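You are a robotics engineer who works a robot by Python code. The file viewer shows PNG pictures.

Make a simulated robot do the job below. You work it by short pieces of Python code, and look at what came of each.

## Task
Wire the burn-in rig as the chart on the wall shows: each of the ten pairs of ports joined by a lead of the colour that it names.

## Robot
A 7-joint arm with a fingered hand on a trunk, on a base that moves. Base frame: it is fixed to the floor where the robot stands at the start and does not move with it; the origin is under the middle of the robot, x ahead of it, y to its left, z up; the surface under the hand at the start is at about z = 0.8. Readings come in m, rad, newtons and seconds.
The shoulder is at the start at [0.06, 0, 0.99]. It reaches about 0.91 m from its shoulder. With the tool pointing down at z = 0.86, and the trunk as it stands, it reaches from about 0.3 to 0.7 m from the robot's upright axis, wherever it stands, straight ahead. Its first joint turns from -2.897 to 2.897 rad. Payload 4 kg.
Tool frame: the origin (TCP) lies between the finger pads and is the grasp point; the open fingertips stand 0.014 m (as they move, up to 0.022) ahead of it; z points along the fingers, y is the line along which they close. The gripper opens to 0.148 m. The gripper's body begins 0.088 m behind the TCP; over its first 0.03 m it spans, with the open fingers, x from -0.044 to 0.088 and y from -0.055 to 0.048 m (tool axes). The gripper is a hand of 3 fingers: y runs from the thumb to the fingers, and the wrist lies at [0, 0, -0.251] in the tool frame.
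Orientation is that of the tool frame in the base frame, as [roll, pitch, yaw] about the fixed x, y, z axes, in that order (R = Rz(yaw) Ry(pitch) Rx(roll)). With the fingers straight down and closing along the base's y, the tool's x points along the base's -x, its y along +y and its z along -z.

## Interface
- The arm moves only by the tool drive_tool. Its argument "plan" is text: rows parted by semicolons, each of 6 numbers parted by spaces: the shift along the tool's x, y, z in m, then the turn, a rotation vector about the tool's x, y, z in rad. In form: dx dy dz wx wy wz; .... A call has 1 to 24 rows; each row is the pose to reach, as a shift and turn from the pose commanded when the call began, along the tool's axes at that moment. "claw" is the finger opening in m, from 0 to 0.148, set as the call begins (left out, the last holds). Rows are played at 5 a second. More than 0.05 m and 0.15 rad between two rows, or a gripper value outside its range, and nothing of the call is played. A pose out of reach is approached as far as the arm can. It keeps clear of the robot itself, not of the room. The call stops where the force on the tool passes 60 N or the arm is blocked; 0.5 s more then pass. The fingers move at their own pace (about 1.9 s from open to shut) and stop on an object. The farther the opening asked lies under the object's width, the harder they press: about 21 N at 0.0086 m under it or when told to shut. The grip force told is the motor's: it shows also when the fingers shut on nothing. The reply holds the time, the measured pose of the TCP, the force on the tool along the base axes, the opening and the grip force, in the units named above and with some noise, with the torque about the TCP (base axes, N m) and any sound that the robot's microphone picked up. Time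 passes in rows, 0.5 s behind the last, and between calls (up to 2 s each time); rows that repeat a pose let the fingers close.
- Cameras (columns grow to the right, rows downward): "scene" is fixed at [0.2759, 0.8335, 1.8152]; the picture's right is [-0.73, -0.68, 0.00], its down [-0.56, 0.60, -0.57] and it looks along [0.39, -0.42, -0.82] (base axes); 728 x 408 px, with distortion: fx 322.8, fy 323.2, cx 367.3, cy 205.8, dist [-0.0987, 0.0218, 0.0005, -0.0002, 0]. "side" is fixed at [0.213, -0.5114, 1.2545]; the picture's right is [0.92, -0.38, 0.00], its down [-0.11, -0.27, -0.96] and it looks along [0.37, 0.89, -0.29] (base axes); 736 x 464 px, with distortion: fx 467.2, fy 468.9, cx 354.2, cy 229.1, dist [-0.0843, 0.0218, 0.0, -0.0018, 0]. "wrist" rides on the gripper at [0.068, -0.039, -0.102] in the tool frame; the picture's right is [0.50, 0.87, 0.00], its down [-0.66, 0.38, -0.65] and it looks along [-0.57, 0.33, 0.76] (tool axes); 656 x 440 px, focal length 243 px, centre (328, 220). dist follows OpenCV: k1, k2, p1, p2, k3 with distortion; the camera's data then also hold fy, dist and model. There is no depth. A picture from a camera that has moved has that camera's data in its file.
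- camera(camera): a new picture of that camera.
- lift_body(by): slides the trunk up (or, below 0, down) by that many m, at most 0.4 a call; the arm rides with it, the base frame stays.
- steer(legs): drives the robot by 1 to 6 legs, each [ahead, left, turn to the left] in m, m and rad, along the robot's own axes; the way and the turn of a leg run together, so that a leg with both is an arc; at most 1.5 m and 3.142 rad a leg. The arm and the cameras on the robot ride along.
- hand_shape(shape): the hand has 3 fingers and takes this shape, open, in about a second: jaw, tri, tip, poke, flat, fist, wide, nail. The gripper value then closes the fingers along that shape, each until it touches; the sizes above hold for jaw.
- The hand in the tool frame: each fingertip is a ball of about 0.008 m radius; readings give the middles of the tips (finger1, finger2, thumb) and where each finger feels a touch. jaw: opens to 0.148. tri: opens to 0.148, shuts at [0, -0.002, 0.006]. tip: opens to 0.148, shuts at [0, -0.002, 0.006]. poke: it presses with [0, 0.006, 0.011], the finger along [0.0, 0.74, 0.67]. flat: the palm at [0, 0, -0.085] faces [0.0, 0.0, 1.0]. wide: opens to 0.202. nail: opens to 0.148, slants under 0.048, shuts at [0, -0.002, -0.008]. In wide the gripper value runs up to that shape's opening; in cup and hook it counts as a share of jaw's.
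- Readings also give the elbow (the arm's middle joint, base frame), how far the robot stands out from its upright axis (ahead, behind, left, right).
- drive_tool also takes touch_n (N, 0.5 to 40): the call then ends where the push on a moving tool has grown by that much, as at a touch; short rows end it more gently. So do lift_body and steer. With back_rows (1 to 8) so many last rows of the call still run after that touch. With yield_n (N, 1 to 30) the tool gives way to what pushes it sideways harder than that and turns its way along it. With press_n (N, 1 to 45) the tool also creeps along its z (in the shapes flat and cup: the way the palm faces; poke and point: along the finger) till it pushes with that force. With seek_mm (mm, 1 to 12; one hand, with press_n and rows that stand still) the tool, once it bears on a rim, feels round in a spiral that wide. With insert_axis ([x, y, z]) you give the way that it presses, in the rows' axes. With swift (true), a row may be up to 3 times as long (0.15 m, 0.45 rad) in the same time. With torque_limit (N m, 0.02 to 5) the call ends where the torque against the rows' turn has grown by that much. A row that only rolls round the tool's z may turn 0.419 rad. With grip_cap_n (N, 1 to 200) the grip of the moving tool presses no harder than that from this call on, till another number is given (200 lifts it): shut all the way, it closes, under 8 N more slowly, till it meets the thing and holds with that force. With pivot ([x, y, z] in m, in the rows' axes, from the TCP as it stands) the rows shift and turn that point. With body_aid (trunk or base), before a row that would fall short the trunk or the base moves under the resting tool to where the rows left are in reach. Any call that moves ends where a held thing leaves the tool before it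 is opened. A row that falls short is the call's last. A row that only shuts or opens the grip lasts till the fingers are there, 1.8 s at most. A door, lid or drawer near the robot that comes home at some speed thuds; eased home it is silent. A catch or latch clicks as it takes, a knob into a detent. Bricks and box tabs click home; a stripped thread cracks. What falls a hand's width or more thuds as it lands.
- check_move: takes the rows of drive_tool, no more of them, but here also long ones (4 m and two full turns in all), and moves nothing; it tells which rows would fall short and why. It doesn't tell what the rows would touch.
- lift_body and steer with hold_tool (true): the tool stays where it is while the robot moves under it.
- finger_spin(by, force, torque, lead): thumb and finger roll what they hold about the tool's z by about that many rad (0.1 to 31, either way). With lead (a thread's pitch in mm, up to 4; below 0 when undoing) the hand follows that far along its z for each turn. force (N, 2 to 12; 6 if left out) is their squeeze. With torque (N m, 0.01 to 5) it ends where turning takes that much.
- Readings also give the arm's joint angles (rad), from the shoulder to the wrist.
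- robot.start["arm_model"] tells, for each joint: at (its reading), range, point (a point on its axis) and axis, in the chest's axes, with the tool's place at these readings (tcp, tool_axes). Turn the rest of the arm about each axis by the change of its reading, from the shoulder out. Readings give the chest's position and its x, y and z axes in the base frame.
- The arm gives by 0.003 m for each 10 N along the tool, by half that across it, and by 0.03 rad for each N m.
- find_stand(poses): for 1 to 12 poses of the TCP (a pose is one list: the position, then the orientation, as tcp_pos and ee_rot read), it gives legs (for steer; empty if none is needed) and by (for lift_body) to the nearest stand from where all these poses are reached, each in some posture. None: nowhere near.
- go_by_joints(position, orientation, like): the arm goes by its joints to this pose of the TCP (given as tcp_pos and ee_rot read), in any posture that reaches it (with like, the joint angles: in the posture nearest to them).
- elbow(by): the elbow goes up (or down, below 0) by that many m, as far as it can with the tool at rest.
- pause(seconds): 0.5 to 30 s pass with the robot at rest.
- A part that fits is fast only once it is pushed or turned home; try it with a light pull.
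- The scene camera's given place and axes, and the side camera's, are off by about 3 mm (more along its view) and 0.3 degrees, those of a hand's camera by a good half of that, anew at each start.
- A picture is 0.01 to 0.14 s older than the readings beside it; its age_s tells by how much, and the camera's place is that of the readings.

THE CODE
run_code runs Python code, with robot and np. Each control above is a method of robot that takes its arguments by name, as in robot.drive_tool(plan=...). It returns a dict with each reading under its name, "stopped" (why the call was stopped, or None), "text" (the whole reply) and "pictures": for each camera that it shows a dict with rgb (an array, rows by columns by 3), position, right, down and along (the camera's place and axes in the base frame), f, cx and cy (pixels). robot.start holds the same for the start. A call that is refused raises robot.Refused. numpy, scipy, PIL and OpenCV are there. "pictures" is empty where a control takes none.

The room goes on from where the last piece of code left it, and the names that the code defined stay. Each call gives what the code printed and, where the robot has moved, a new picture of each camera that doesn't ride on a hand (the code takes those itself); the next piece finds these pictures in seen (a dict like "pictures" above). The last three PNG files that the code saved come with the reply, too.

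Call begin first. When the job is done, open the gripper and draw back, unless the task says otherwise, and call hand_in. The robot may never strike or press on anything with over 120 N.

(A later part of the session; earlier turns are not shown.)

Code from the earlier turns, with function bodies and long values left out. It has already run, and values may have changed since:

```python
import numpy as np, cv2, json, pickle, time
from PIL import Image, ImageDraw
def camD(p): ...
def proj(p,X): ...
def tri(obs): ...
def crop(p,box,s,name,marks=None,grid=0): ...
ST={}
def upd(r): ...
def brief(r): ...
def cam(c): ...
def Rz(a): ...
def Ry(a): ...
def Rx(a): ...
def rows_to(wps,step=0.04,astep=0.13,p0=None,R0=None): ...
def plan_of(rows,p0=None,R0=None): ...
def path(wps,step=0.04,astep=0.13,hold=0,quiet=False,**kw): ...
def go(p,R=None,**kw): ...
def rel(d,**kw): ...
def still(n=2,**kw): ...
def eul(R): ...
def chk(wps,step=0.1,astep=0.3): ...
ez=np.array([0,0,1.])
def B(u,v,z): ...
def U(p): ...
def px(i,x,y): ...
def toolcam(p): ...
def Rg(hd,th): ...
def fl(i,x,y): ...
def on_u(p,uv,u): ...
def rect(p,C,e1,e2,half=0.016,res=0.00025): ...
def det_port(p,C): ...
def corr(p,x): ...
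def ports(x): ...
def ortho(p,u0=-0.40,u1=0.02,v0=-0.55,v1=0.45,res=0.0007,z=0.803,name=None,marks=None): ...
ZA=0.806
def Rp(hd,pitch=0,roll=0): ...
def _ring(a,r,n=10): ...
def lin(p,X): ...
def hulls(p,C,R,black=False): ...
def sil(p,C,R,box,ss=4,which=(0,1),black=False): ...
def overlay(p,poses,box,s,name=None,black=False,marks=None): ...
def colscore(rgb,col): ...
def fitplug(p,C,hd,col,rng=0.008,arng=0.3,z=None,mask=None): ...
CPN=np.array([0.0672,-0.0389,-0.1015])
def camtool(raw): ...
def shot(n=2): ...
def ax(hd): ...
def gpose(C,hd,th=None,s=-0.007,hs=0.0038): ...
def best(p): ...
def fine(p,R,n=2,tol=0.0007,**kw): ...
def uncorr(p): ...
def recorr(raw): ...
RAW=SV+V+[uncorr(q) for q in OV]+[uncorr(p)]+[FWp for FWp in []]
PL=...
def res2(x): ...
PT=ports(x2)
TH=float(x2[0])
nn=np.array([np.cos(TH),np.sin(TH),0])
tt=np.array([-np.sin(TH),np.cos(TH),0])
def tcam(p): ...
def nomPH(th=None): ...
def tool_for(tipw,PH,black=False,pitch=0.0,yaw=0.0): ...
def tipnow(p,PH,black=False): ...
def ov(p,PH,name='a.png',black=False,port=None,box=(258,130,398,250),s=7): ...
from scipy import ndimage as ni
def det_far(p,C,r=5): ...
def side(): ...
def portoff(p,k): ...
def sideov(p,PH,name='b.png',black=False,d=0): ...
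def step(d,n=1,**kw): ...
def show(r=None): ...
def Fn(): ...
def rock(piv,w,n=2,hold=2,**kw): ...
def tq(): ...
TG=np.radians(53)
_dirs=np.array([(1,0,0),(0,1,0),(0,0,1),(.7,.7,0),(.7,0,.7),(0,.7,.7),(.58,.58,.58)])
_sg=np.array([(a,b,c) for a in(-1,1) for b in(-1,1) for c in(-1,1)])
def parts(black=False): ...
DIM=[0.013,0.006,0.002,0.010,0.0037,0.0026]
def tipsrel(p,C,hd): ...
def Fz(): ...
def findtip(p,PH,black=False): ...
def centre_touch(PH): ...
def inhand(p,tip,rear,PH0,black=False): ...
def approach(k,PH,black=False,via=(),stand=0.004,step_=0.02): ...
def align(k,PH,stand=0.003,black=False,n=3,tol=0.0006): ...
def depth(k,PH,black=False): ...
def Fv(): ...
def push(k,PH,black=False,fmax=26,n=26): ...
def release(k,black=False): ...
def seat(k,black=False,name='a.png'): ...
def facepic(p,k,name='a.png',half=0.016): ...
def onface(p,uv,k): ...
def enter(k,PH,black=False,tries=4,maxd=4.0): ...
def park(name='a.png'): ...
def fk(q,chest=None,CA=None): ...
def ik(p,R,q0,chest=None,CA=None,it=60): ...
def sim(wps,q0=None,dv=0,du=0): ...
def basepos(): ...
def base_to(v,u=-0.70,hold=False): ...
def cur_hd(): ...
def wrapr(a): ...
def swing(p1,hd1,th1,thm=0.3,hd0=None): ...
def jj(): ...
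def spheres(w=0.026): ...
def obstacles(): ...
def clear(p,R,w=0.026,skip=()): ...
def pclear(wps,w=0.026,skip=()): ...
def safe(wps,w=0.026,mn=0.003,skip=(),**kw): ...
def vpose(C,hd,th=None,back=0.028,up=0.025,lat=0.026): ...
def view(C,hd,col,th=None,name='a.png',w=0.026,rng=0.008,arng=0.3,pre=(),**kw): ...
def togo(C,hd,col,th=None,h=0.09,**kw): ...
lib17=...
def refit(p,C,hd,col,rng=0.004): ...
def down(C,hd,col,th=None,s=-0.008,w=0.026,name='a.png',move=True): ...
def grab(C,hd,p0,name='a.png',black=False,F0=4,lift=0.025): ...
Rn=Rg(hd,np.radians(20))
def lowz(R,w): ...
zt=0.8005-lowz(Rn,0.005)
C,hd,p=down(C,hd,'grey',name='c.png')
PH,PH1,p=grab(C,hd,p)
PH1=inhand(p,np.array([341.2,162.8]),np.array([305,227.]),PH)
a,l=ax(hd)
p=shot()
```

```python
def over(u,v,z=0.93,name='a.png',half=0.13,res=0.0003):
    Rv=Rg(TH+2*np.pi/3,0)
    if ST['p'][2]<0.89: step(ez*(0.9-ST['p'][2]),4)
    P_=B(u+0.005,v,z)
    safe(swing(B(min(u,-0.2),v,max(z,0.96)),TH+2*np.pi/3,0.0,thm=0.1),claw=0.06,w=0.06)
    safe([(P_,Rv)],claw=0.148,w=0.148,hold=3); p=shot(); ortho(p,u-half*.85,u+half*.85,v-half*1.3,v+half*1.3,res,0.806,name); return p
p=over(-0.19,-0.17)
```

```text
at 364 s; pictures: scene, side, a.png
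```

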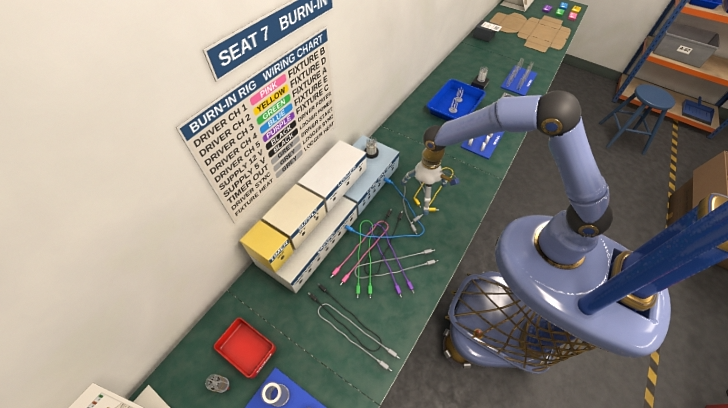

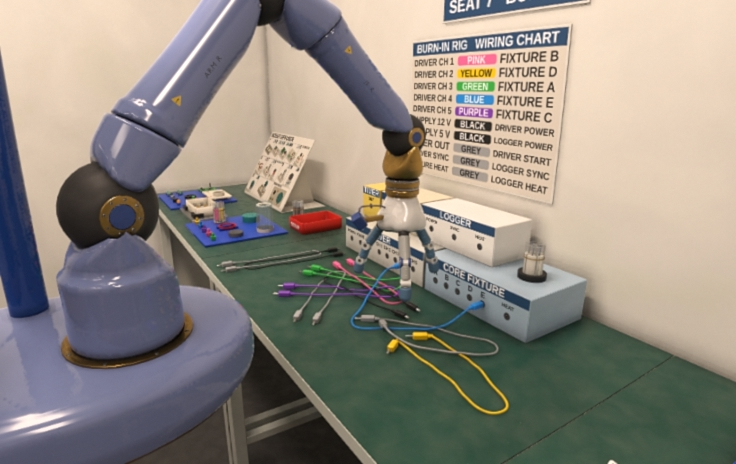

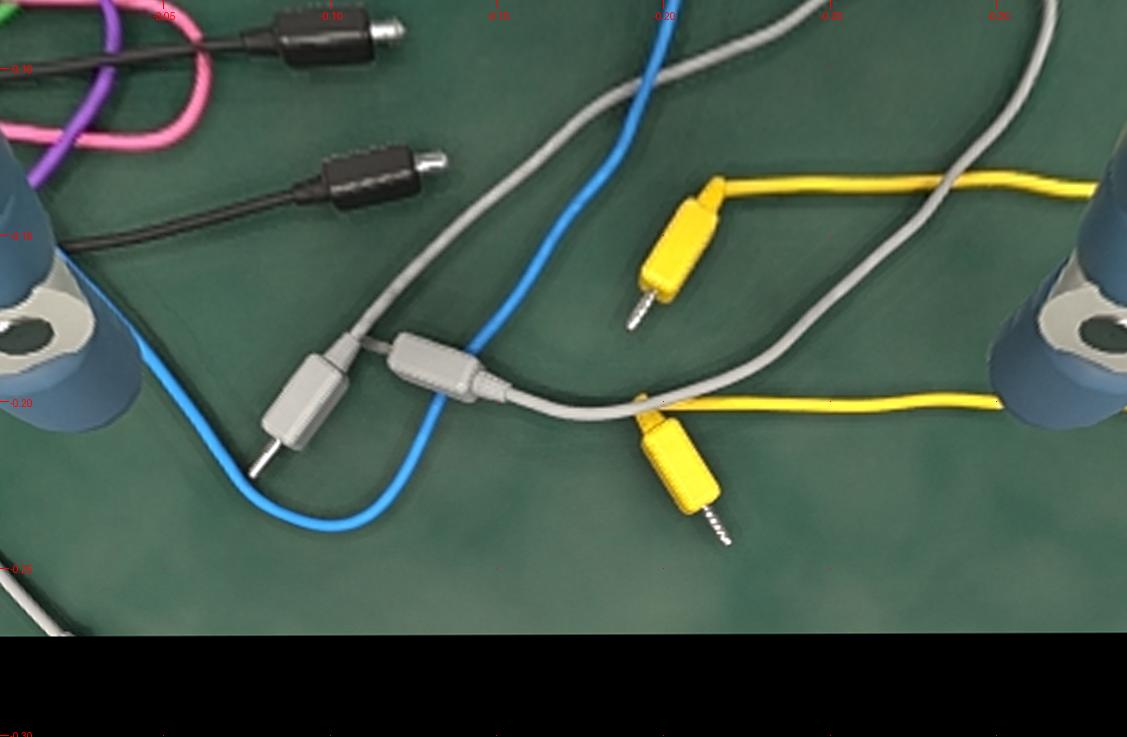

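```python
lib18=r'''
def vgrasp_pose(C,hd,flip=False):
    a,l=ax(hd); s=-1 if flip else 1
    return np.r_[(C-0.0037*l*s)[:2],0.8145],Rg(hd-np.pi/6+(np.pi if flip and hd-TH<0 else -np.pi if flip else 0),0)
def vdown(C,hd,flip=False,w=0.03,name='a.png',black=False):
    G,R=vgrasp_pose(C,hd,flip); h_=hd-np.pi/6+(np.pi if flip and hd-TH<0 else -np.pi if flip else 0)
    if ST['p'][2]<0.86: step(ez*(0.87-ST['p'][2]),4)
    safe(swing(np.r_[G[:2],0.9],h_,0.0,thm=0.1),claw=w,w=0.06,hold=2)
    safe([(G+0.02*ez,R)],w=w,hold=1); p=shot(); e=G-best(p); e[2]=0; step(e,1)
    step(-ez*0.008,2)
    for i in range(10):
        step(-ez*0.0015,1)
        if Fz()>2 and any(t is not None for t in ST['r'].get('touch',[])): break
    p=shot(); show(); print(tipsrel(p,C,hd).tolist()); overlay(p,[(C,Rp(hd))],(218,120,438,290),3.5,name,black=black); return p
def vgrab(C,hd,p0,name='a.png',claw=0.0,cap=12,black=False):
    PH=(p0['tR'].T@(C-p0['tp']),p0['tR'].T@Rp(hd))
    step(-ez*0.002,3,claw=claw,grip_cap_n=cap); still(3); show(); print(ST['r']['fingertips'])
    step(ez*0.025,5); p=shot(); show(); print(ST['r']['fingertips'])
    if 'touch' in ST['r']: print('touch',[None if t is None else ((np.array(t)-PH[0])@PH[1]*1000).round(1).tolist() for t in ST['r']['touch']])
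    ov(p,PH,name,black,box=(218,120,438,290),s=3.5); return PH
'''
exec(lib18)
C,hd,q,box=fitplug(p,B(-0.19,-0.131,ZA),TH+np.radians(68),'grey',0.004,0.1,z=0.808); print(U(C),np.degrees(hd-TH),q); C[2]=ZA
p0=vdown(C,hd)
```

```text
[-0.1904 -0.1325  0.808 ] 70.1018792886299 0.9344758016987958
t 377.0 uvz [-0.188  -0.1352  0.8152] F [-0.2 -0.  11. ] w 0.0295 grip 0.1 stop  {} touch []
[[18.5, -13.7, 3.8], [-21.6, -14.0, 3.1], [-1.6, 20.2, 3.5]]
at 377 s; pictures: scene, side, a.png
```

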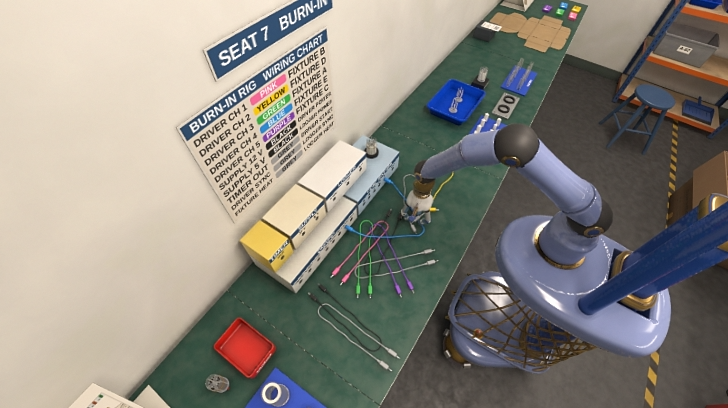

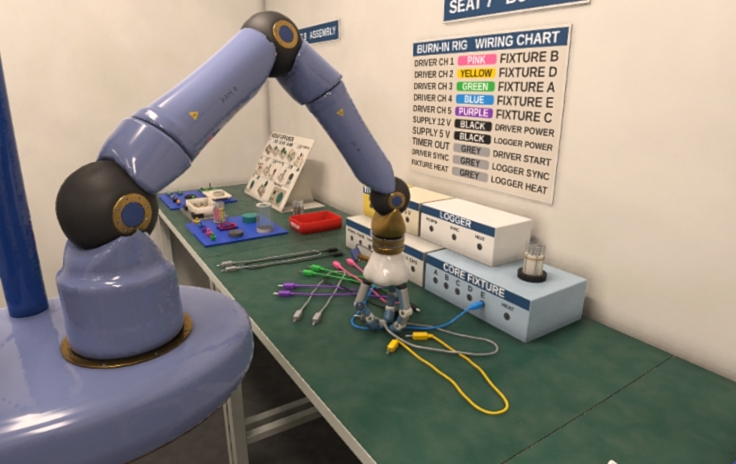

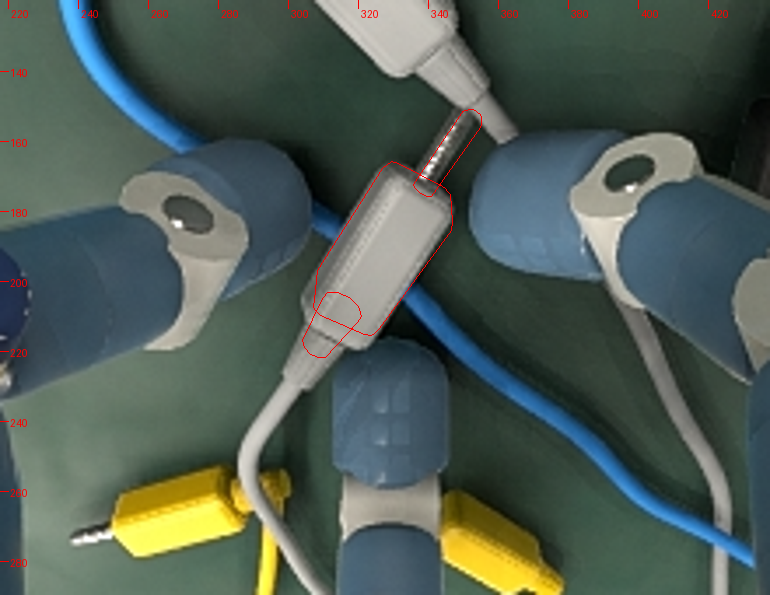

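```python
lib18=lib18.replace("if Fz()>2 and any(t is not None for t in ST['r'].get('touch',[])): break","if Fz()>2.2: break"); exec(lib18)
lib17=lib17.replace("if Fz()>1.5 and any(t is not None for t in ST['r'].get('touch',[])): break","if Fz()>2.2: break"); exec(lib17)
step(ez*0.004,2); show()
PH=vgrab(C+0.002*ez,hd,p0)
```

```text
t 377.5 uvz [-0.1865 -0.1361  0.8169] F [0.7 0.1 5. ] w 0.0282 grip 0.0 stop  {} touch []
t 380.2 uvz [-0.1882 -0.1356  0.8156] F [-2.5  2.2  8.9] w 0.0117 grip 12.0 stop  {} touch [0, 0, 1]
[[0.0059, 0.0012, 0.0059], [-0.0047, 0.001, 0.0065], [0.0005, -0.0222, 0.0039]]
t 382.1 uvz [-0.1872 -0.134   0.8374] F [-0.1 -0.3 -0.6] w 0.0111 grip 11.9 stop  {} touch [0, 0, 1]
[[0.0059, 0.0012, 0.0059], [-0.0047, 0.001, 0.0065], [-0.0002, -0.0209, 0.0053]]
touch [None, None, [-0.9, 13.8, 2.7]]
at 382 s; pictures: scene, side, a.png
```

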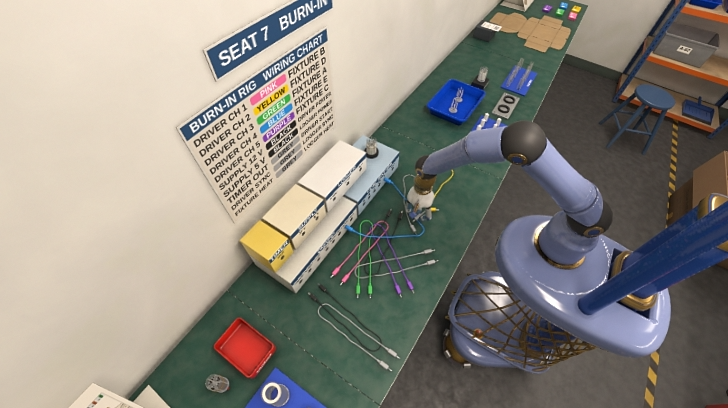

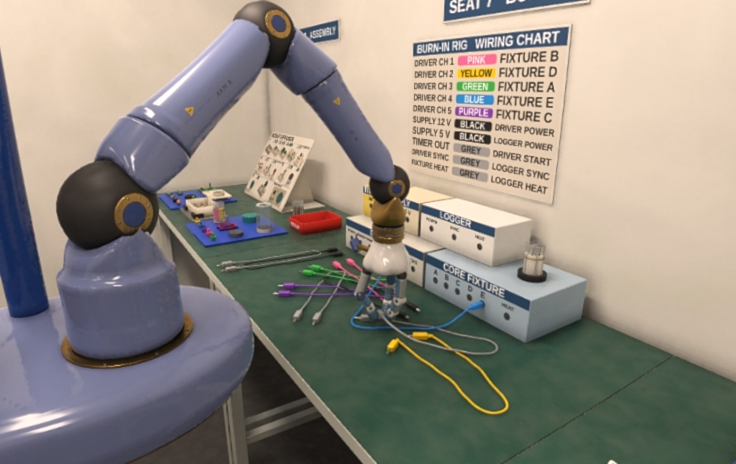

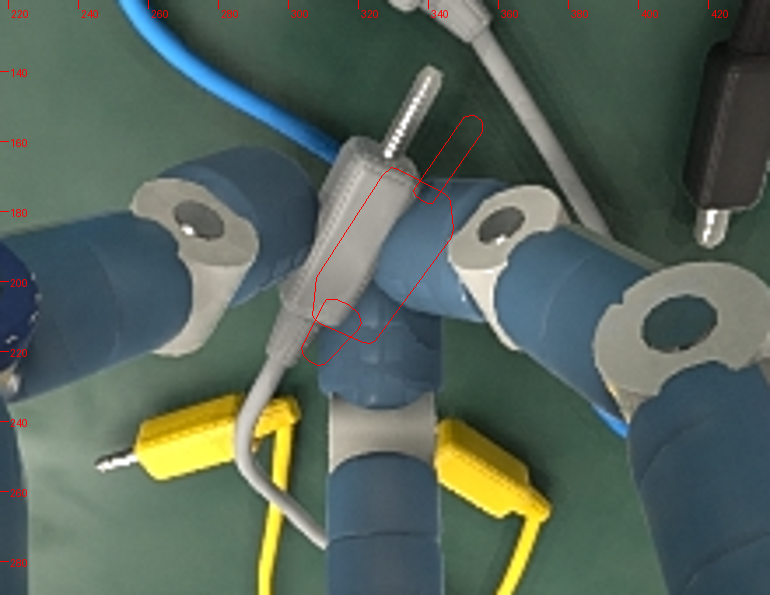

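```python
def held(): r=ST['r']; return r['width']>0.009 and any(t is not None for t in r.get('touch',[]))
def vplace(u,v,dyaw=0,zc=0.86,w=0.032):
    R=Rz(dyaw)@ST['R']; P_=B(u,v,zc)
    safe([(np.r_[ST['p'][:2],zc],ST['R']),(P_,R)],w=0.014,step=0.02,astep=0.1); show()
    step(ez*(0.822-ST['p'][2]),6)
    for i in range(8):
        step(-ez*0.0015,1)
        if Fz()>1.5: break
    show(); still(3,claw=w); step(ez*0.03,4)
vplace(-0.29,-0.31,dyaw=np.radians(-10))
p=shot(); ortho(p,-0.36,-0.2,-0.42,-0.22,0.0003,0.806,'a.png')
```

```text
t 385.2 uvz [-0.2892 -0.3126  0.8606] F [-0.3 -0.8  0.1] w 0.011 grip 12.2 stop  {} touch [0, 0, 1]
t 389.4 uvz [-0.2909 -0.312   0.8154] F [ 0.3 -0.6  5.9] w 0.011 grip 12.2 stop  {} touch [0, 0, 1]
at 393 s; pictures: scene, side, a.png
```

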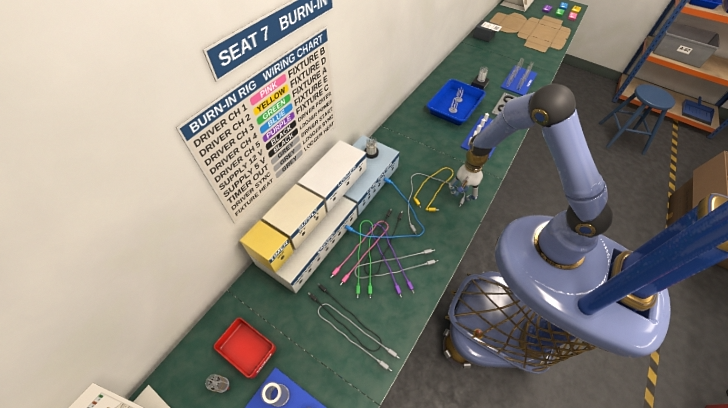

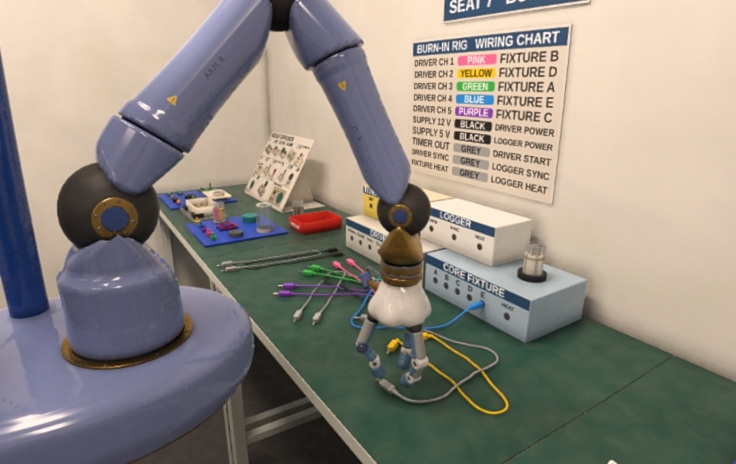

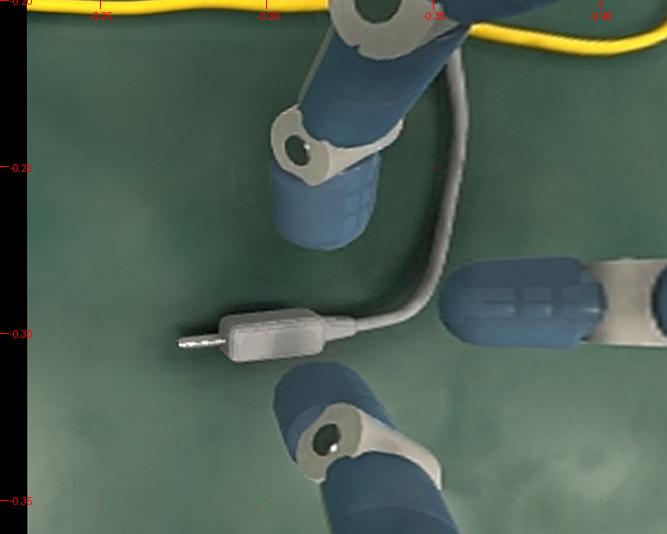

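```python
C,hd,p=togo(B(-0.301,-0.303,ZA),TH+np.radians(95),'grey',h=0.03,name='b.png')
C,hd,p0=down(C,hd,'grey',name='c.png')
PHs=(p0['tR'].T@(C-p0['tp']),p0['tR'].T@Rp(hd)); z0=ST['p'][2]
def fing():
    r=ST['r']; dz=ST['p'][2]-z0; f=lambda t:None if t is None else (((np.array(t)-PHs[0])@PHs[1]+[0,0,dz])*1000).round(1).tolist()
    print('w',r['width'],'grip',r['finger_force'],'F',Fv(),'dz',round(dz*1e3,1),'tips',[f(t) for t in r['fingertips']],'touch',[f(t) for t in r.get('touch',[])])
for w in [0.020,0.016,0.013,0.010]:
    still(3,claw=w,grip_cap_n=200); fing()
    for i in range(3):
        if Fz()>3: break
        step(-ez*0.001,1); still(2)
    fing()
p=shot(); ov(p,PHs,s=5)
```

```text
fit [-0.3013 -0.3016  0.806 ] 96.8 q 0.83
centre by [ 2.9 -0.7] q 0.72 dyaw 0.8 F [ 0.  -0.4  0.1]
t 405.2 uvz [-0.2987 -0.308   0.8203] F [-1.7  0.1  6.2] w 0.0256 grip 0.0 stop  {} touch [0, 1, 1]
[[8.1, 0.9, 27.0], [-10.6, -18.6, 2.8], [-11.3, 17.7, 3.0]] [None, [-0.0262, 0.01, 0.0109], [-0.0052, -0.0213, 0.0152]]
w 0.0164 grip 0.4 F [-0.3  0.1  1.7] dz -1.6 tips [[2.8, 0.3, 20.8], [-9.5, -13.1, 3.0], [-9.6, 13.3, 2.8]] touch [None, [-9.6, -5.7, 2.0], [-7.7, 9.1, -2.3]]
w 0.0196 grip 0.5 F [-1.1  1.4  3.5] dz -2.1 tips [[6.3, 0.4, 22.2], [-9.4, -14.3, 2.6], [-10.3, 14.6, 2.3]] touch [None, [-9.3, -15.5, -6.3], [-6.5, 12.4, -6.9]]
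w 0.0152 grip 0.8 F [-0.   0.1  1.8] dz -2.9 tips [[1.9, 1.1, 17.7], [-9.6, -13.4, 2.7], [-9.8, 12.2, 3.0]] touch [None, [-9.9, -9.1, -0.2], [-7.1, 8.0, -2.1]]
w 0.0162 grip 0.6 F [-0.2  0.5  3.2] dz -2.0 tips [[3.1, 0.5, 20.6], [-9.3, -13.8, 3.7], [-9.2, 12.5, 3.9]] touch [None, [-9.0, -12.1, -0.7], [-6.2, 9.3, -2.1]]
w 0.0149 grip 2.7 F [0.1 0.  2.5] dz -2.5 tips [[-2.3, 0.7, 16.3], [-8.4, -12.0, 2.7], [-9.2, 12.5, 3.4]] touch [None, [-8.1, -6.3, 3.8], [-7.4, 7.7, 1.1]]
w 0.0149 grip 5.2 F [-0.8  0.5  6.7] dz -3.2 tips [[0.7, 1.2, 16.7], [-8.2, -13.0, 3.3], [-10.7, 12.1, 3.3]] touch [None, [-8.2, -9.7, 0.4], [-6.5, 8.2, -2.2]]
w 0.0122 grip 6.7 F [-1.4 -0.4  5.9] dz -3.3 tips [[-3.4, 0.8, 13.9], [-7.3, -11.8, 2.5], [-8.7, 10.9, 3.5]] touch [[-0.5, -0.8, 6.5], [-7.7, -7.8, 1.2], [-6.9, 6.4, 0.1]]
w 0.0122 grip 6.7 F [-1.4 -0.4  5.9] dz -3.3 tips [[-3.4, 0.8, 13.9], [-7.3, -11.8, 2.5], [-8.7, 10.9, 3.5]] touch [[-0.5, -0.8, 6.5], [-7.7, -7.8, 1.2], [-6.9, 6.4, 0.1]]
at 416 s; pictures: scene, side, b.png, c.png, a.png
```

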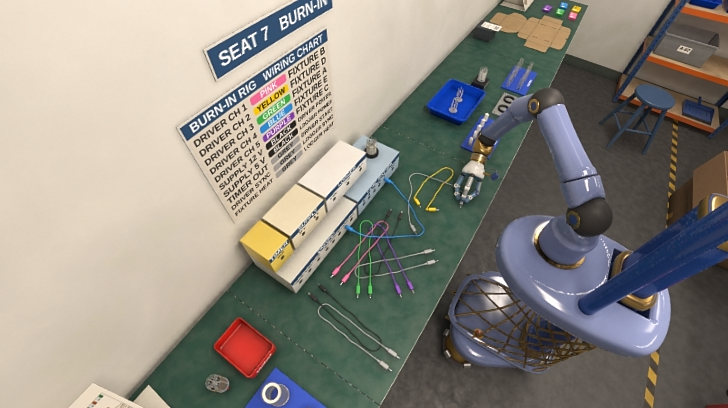

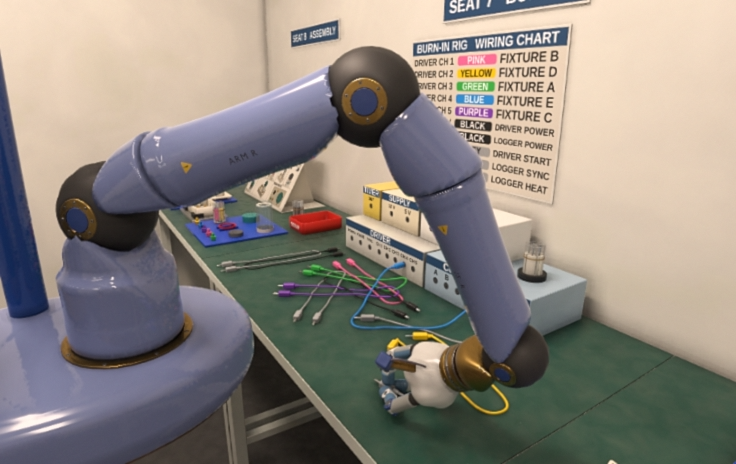

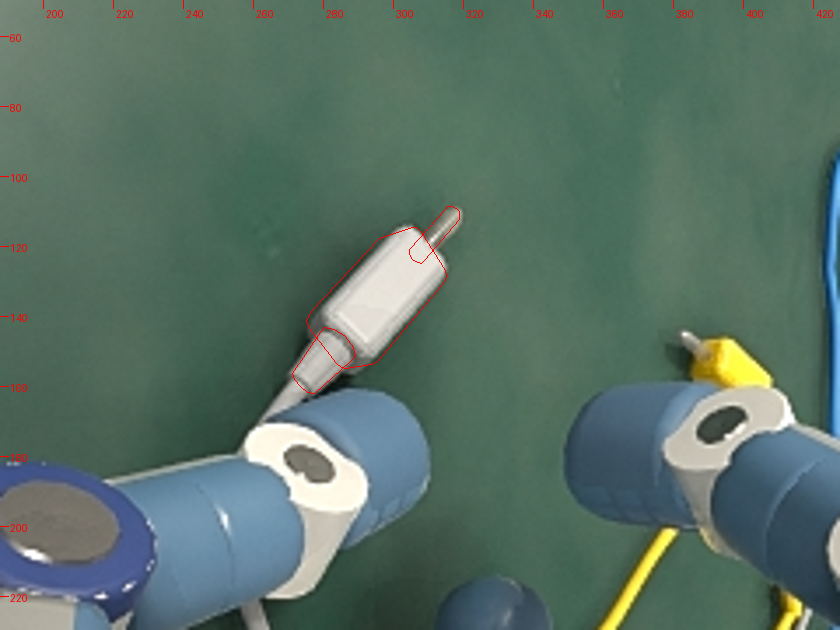

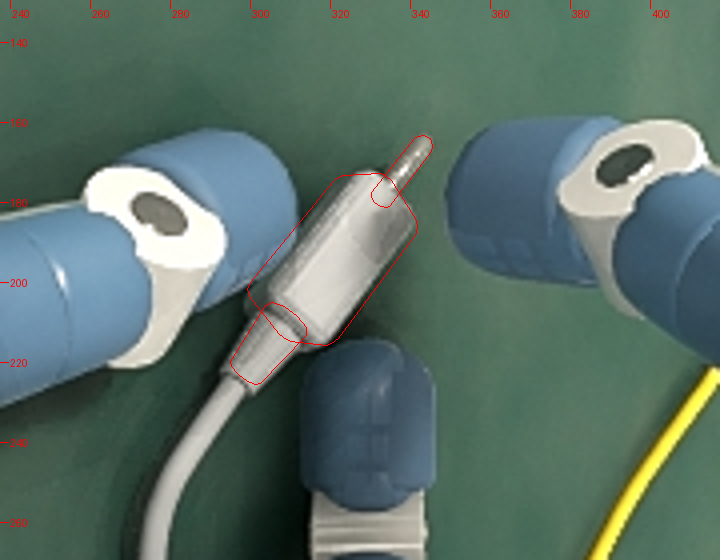

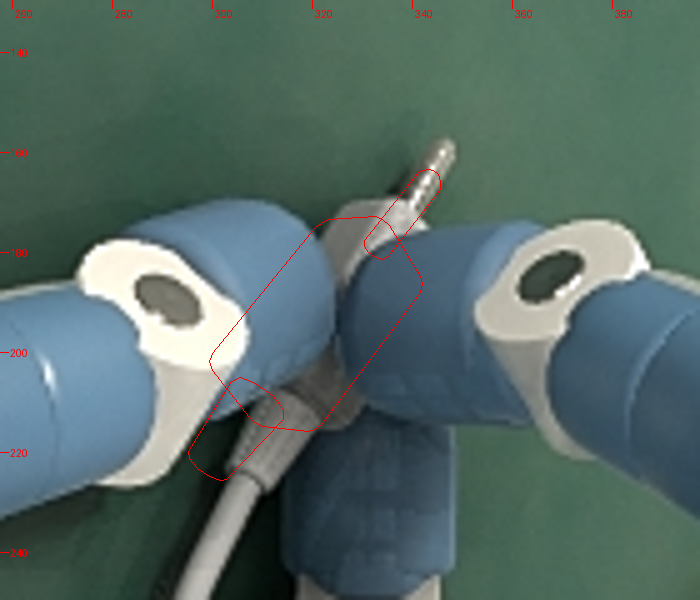

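```python
HH=[0.006]
def parts(black=False):
    hl,hw,b,rl,r0,r1=DIM
    pts=(_sg[:,None,:]*(np.array([hl-b,hw-b,HH[0]-b])+b*_dirs[None])).reshape(-1,3)
    pr,pl=(0.00275,0.011) if black else (0.00175,0.014)
    return [pts,np.r_[_ring(-hl,r0),_ring(-hl-rl,r1)],np.r_[_ring(hl,pr),_ring(hl+pl-.001,pr),_ring(hl+pl,pr*.6)]]
for i,k in [(20,'y1'),(16,'y1'),(7,'p1'),(18,'p2'),(18,'p1'),(18,'g1'),(5,'p2'),(5,'p1'),(4,'p1'),(4,'p2'),(6,'p2'),(21,'b1'),(20,'b1'),(15,'e2')]:
    q=recorr(RAW[i]); C_,h_,col=PL[k]; C2,h2,qq,box=fitplug(q,C_,TH+np.radians(h_),col,0.005,0.1)
    a,l=ax(h2); v=C2-q['position']; v-=a*(v@a); v/=np.linalg.norm(v); e=np.cross(a,v)
    im,g=rect(q,C2,e,a,half=0.012,res=0.0001); pr=im[70:170].astype(float).mean(0)
    bg=(pr[:15].mean(0)+pr[-15:].mean(0))/2; d=np.linalg.norm(np.diff(ni.gaussian_filter1d(pr,2,axis=0),axis=0),axis=1)
    i0=d[25:85].argmax()+25; i1=d[155:215].argmax()+155
    print(k,i,'view angle from vertical',np.degrees(np.arccos(-v[2])).round(0),'apparent width',(i1-i0)*.1)
```

```text
y1 20 view angle from vertical 12.0 apparent width 13.100000000000001
y1 16 view angle from vertical 21.0 apparent width 13.5
p1 7 view angle from vertical 20.0 apparent width 13.700000000000001
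p2 18 view angle from vertical 25.0 apparent width 14.100000000000001
p1 18 view angle from vertical 33.0 apparent width 14.100000000000001
g1 18 view angle from vertical 9.0 apparent width 12.8
p2 5 view angle from vertical 38.0 apparent width 14.200000000000001
p1 5 view angle from vertical 46.0 apparent width 14.200000000000001
p1 4 view angle from vertical 45.0 apparent width 14.200000000000001
p2 4 view angle from vertical 36.0 apparent width 14.100000000000001
p2 6 view angle from vertical 10.0 apparent width 12.8
b1 21 view angle from vertical 22.0 apparent width 11.3
b1 20 view angle from vertical 16.0 apparent width 13.5
e2 15 view angle from vertical 13.0 apparent width 13.100000000000001
at 416 s; pictures: none, as the robot has not moved
```

```python
still(3,claw=0.03); step(ez*0.04,4)
ims=[]
for dh in [-np.pi/3,-np.pi/3-np.pi/2]:
    R=Rg(hd+dh,0); cp=R@CPN; dirc=-cp[:2]/np.linalg.norm(cp[:2])
    P_=np.r_[C[:2]-dirc*0.03,0.835]
    safe([(np.r_[P_[:2],0.87],R)],claw=0.1,w=0.1); safe([(P_,R)],w=0.1,hold=2); p=shot(); c=proj(p,C).astype(int)
    ims.append(np.array(crop(p,(c[0]-35,c[1]-35,c[0]+35,c[1]+35),9,None)))
    step(ez*0.035,2)
Image.fromarray(np.hstack(ims)).save('a.png')
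```

```text
at 429 s; pictures: scene, side, a.png
```

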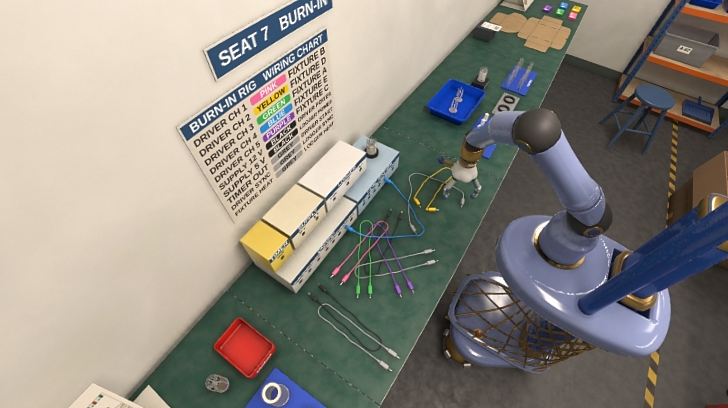

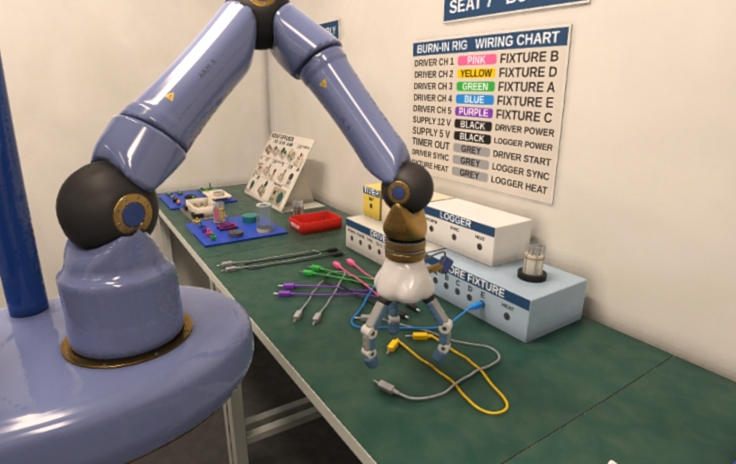

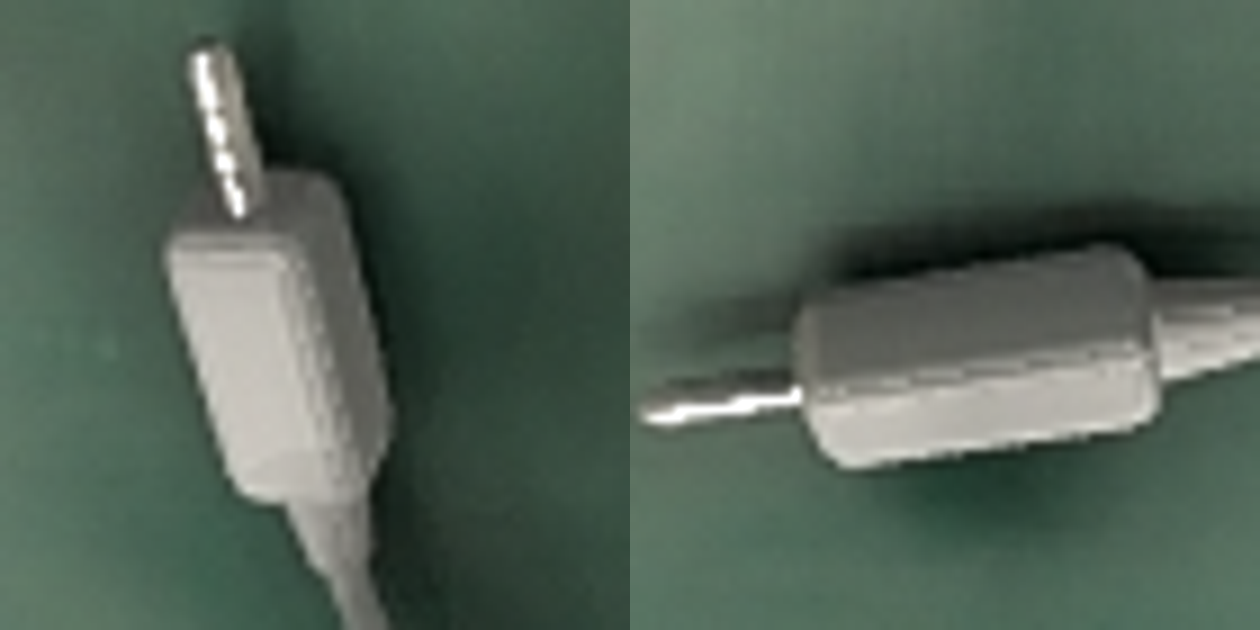

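```python
HH[0]=0.0055
C,hd,p=togo(C,hd,'grey',h=0.03,name='b.png')
C,hd,p0=down(C,hd,'grey',name='c.png',s=-0.007)
PHs=(p0['tR'].T@(C-p0['tp']),p0['tR'].T@Rp(hd)); z0=ST['p'][2]
for w in [0.018,0.0115]:
    still(3,claw=w)
    for i in range(4):
        if Fz()>4: break
        step(-ez*0.001,1); still(2)
    fing()
dz=ST['p'][2]-z0; PH=(PHs[0]-PHs[1][:,2]*dz,PHs[1])
def fing2(PH):
    r=ST['r']; f=lambda t:None if t is None else (((np.array(t)-PH[0])@PH[1])*1000).round(1).tolist()
    print('w',r['width'],'grip',r['finger_force'],'F',Fv(),'tips',[f(t) for t in r['fingertips']],'touch',[f(t) for t in r.get('touch',[])])
step(ez*0.025,5); p=shot(); fing2(PH); upd(robot.pause(seconds=4)); fing2(PH); p=shot(); ov(p,PH,s=5)
```

```text
fit [-0.3022 -0.3003  0.806 ] 107.7 q 0.85
centre by [-0.3  1.2] q 0.75 dyaw 1.0 F [-0.1  0.2 -0. ]
t 444.8 uvz [-0.3009 -0.3056  0.8197] F [-0.9 -0.2  3.8] w 0.0265 grip 0.0 stop  {} touch [0, 0, 1]
[[8.9, 0.8, 29.0], [-8.0, -16.9, 3.2], [-9.4, 19.0, 4.2]] [None, None, [-0.0054, -0.0223, 0.0152]]
w 0.0178 grip 0.3 F [-2.5 -0.4  9.1] dz -2.3 tips [[7.0, 1.6, 23.8], [-8.1, -13.0, 4.1], [-7.8, 12.4, 4.3]] touch [None, [-7.8, -13.5, -1.6], [-4.7, 11.7, -4.6]]
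w 0.015 grip 10.0 F [-1.3 -0.5  5.5] dz -2.9 tips [[-5.5, 1.3, 16.3], [-6.8, -11.1, 5.4], [-7.7, 11.1, 5.0]] touch [[0.7, 0.2, 8.4], [-7.6, -5.7, 5.8], [-8.0, 6.2, 2.7]]
w 0.0134 grip 5.7 F [-0.1  0.1 -0.3] tips [[-2.5, 1.5, 16.0], [-7.5, -10.8, 3.7], [-7.6, 13.1, 3.9]] touch [None, [-7.4, -4.5, 3.6], [-7.8, 6.5, 4.2]]
w 0.0134 grip 5.1 F [-0.1  0.  -0. ] tips [[-0.9, 0.8, 16.6], [-7.5, -10.8, 3.7], [-7.6, 13.1, 3.9]] touch [None, [-7.8, -5.3, 3.7], [-8.3, 6.9, 3.3]]
at 459 s; pictures: scene, side, b.png, c.png, a.png
```

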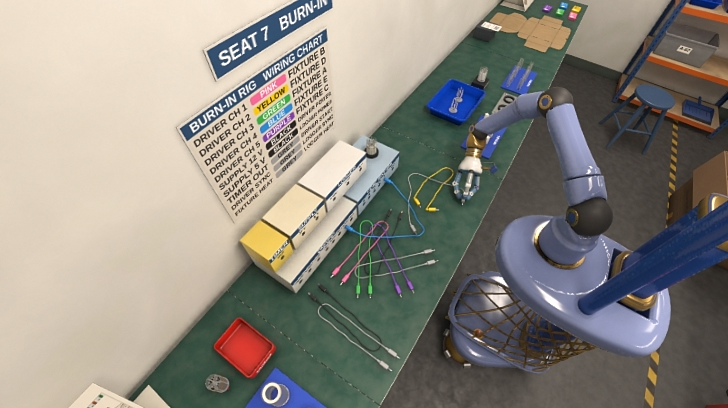

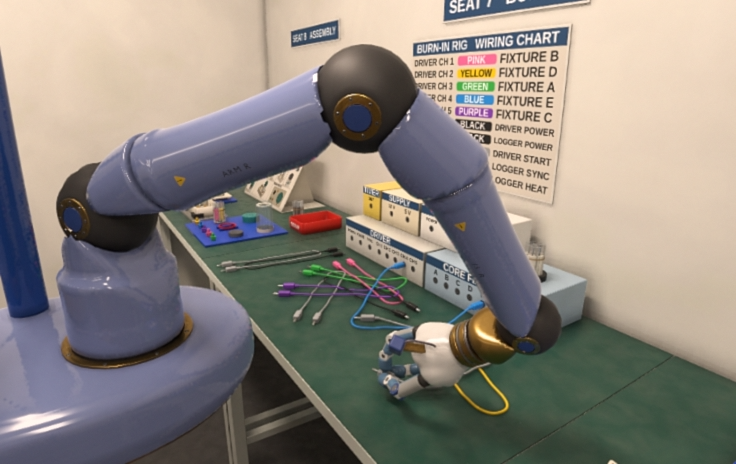

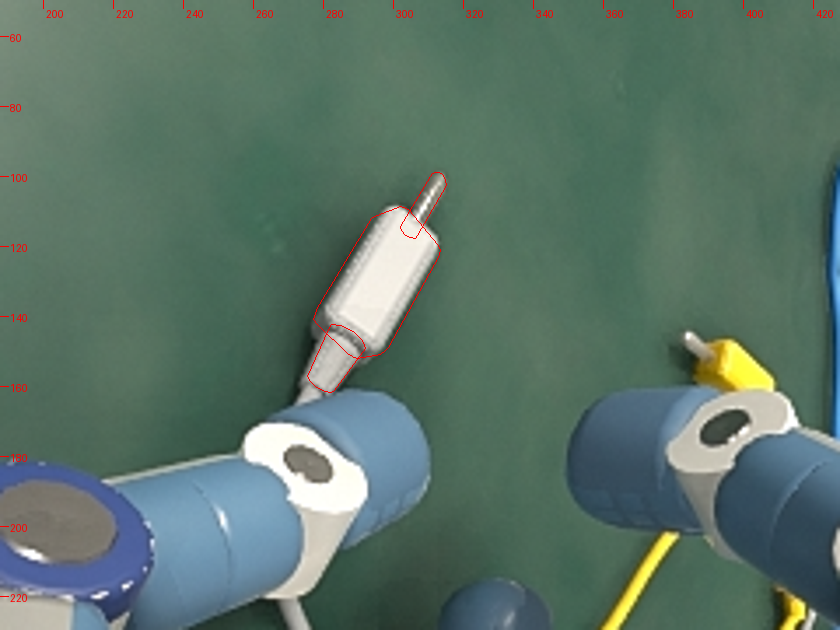

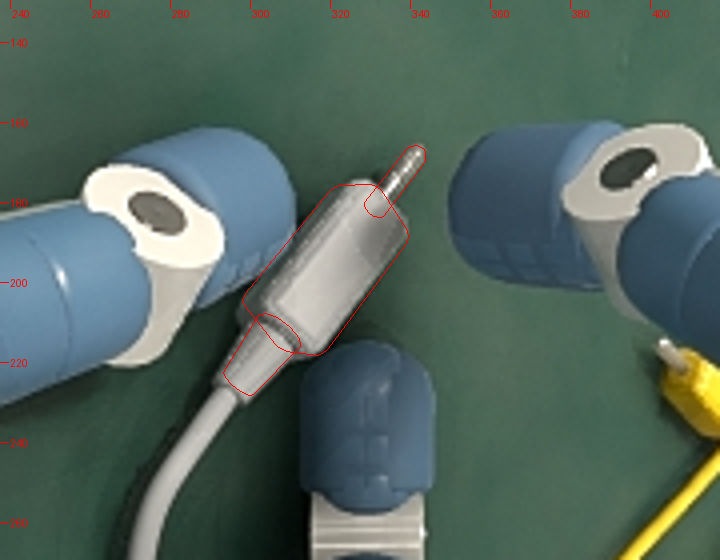

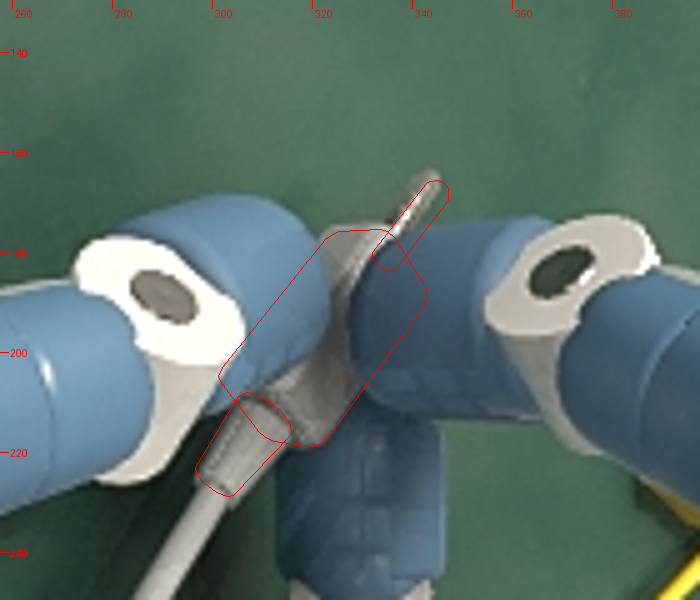

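```python
PHc=centre_touch(PH); tip0=findtip(p,PHc); print(tip0)
step(ez*0.025,3)
safe(swing(B(-0.13,-0.30,0.87),TH,TG,thm=0.5),w=0.014,step=0.02,astep=0.08); fing2(PHc); jj()
p=shot(); tip=findtip(p,PHc); print(tip); PH1=inhand(p,tip,None,PHc); ov(p,PH1,s=5)
```

```text
pinch at [-7.8  0.   4.4]
[344.0143 164.9918]
w 0.0134 grip 5.0 F [0.3 0.1 0.3] tips [[-2.0, 0.8, 16.8], [-7.5, -10.2, 4.1], [-7.8, 12.4, 4.2]] touch [None, [-8.1, -4.9, 4.1], [-7.6, 7.0, 3.8]]
q [1.234, 1.229, 1.023, 2.274, 0.241, -0.771, -0.234] elbow [-0.51 -0.49  1.21]
[335.1326 156.105 ]
inhand mm [ 5.1  1.4 -1.6] yaw,pitch deg [ 8.7 -9.4] res [1.1 1.6 0.  0. ]
at 470 s; pictures: scene, side, a.png
```

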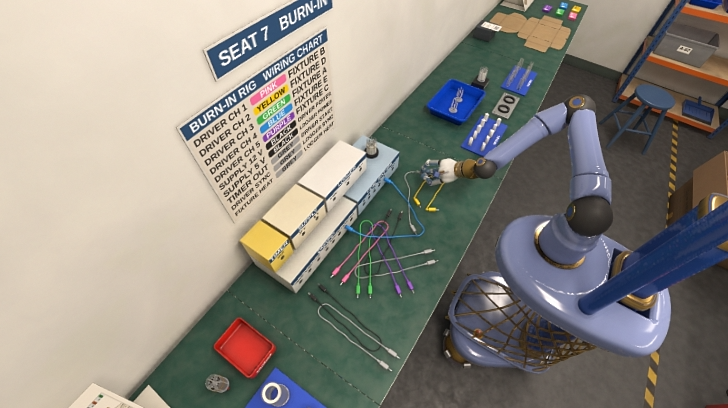

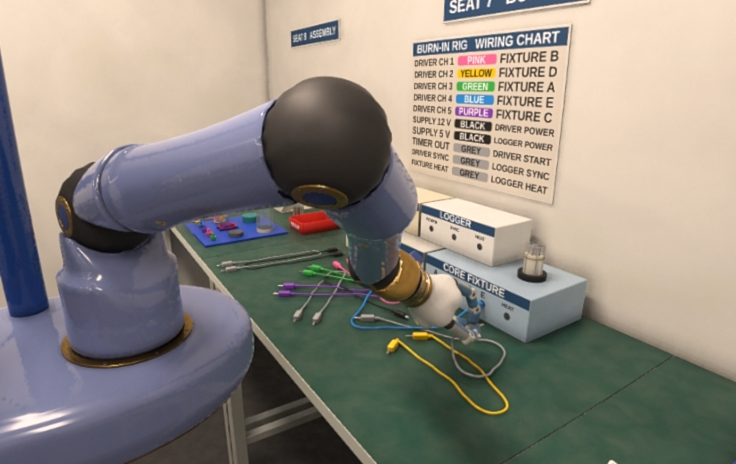

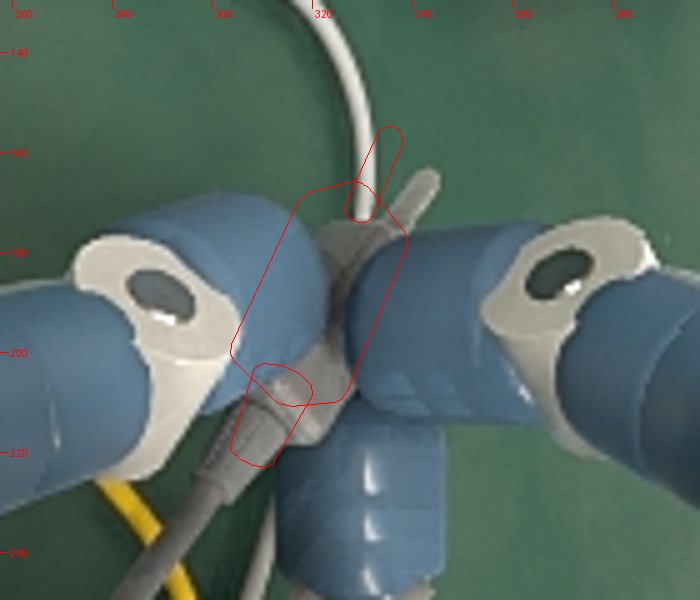

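```python
upd(robot.elbow(by=0.08)); jj()
PH1=inhand(p,np.array([343.7,164.9]),np.array([299.7,227.5]),PHc)
def approach(k,PH,black=False,via=(),stand=0.004,step_=0.02):
    G,R=tool_for(PT[k]-stand*nn,PH,black)
    safe(list(via)+[(G-0.04*nn+0.02*ez,R),(G-0.012*nn,R)],w=0.014,step=step_,astep=0.08,mn=0.0)
    go(G-0.002*nn,R,step=0.005,quiet=True)
    p,d=align(k,PH,stand,black,n=2); show(); return p
p=approach('FHEAT',PH1); i1=ov(p,PH1,None,port='FHEAT',s=4.5)
ok=enter('FHEAT',PH1); p=shot(0); i2=ov(p,PH1,None,port='FHEAT',s=4.5)
def two(i1,i2,name='a.png'): Image.fromarray(np.hstack([np.array(i1),np.array(i2)])).save(name)
two(i1,i2)
```

```text
q [0.97, 0.949, 0.714, 2.272, -0.01, -0.724, 0.321] elbow [-0.46 -0.43  1.29]
inhand mm [-0.4  0.3 -0.2] yaw,pitch deg [3.2 1.1] res [ 0.   0.7  0.4 -0.7]
port seen off [0.  1.1 0.1] tip err [-0.8 -0.6  0.6]
port seen off [0.  0.9 0.6] tip err [ 2.1 -0.3 -0.1]
t 475.7 uvz [-0.0364 -0.2755  0.8481] F [ 0.2  0.2 -0.5] w 0.0133 grip 4.4 stop  {} touch [0, 1, 1]
touch at depth -0.1 [-1.3  0.6  0.3] miss v,z [-0.8  0. ]
 pressed 1.7 [-5.5  1.   0.8]
touch at depth 0.4 [-1.2 -0.  -0. ] miss v,z [-0.2 -0. ]
 pressed 2.8 [-3.4  0.9  0. ]
at 486 s; pictures: scene, side, a.png
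```

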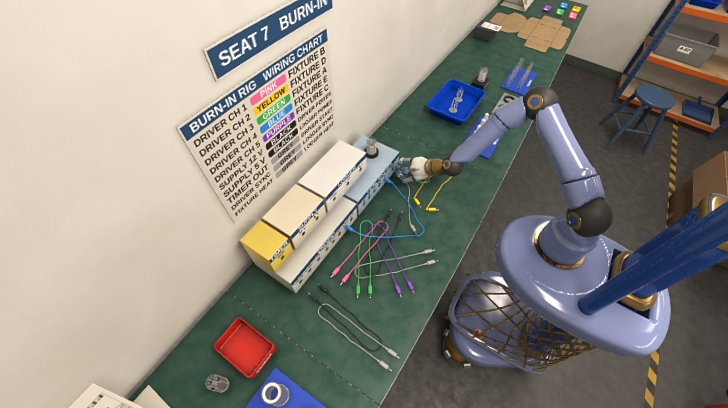

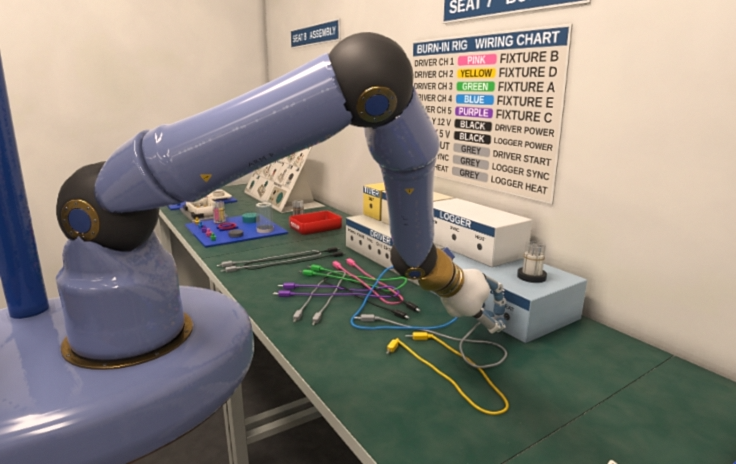

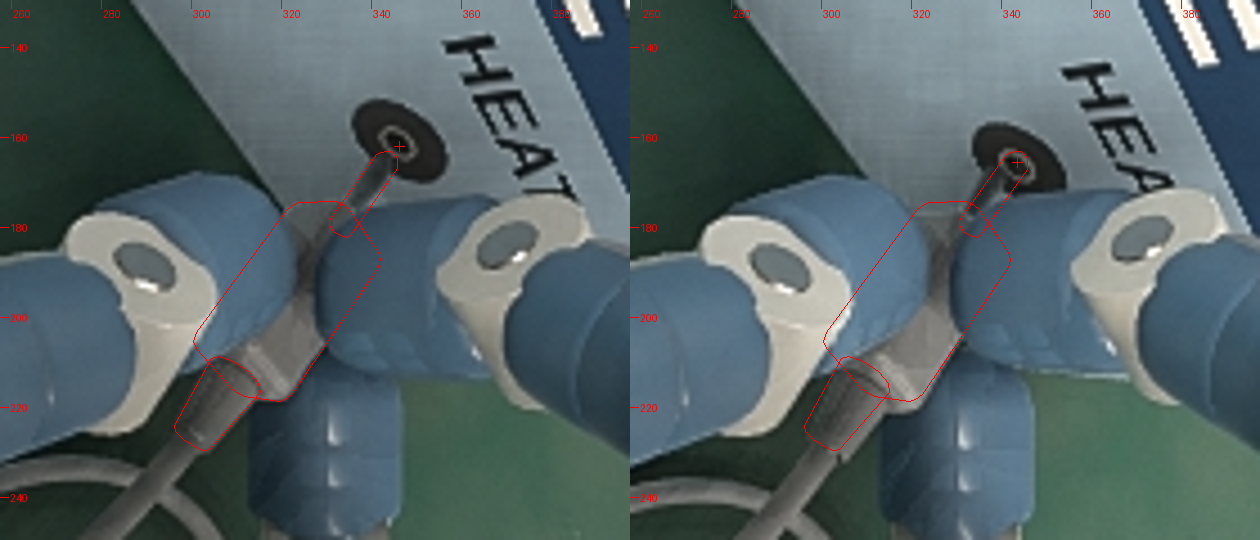

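```python
facepic(p,'FHEAT'); fing2(PH1)
```

```text
w 0.0134 grip 4.0 F [-3.4  0.9  0. ] tips [[-0.5, 1.0, 16.5], [-7.2, -12.3, 3.2], [-6.6, 10.6, 5.1]] touch [None, [-7.6, -6.4, 4.5], [-7.0, 4.9, 4.4]]
at 486 s; pictures: a.png
```

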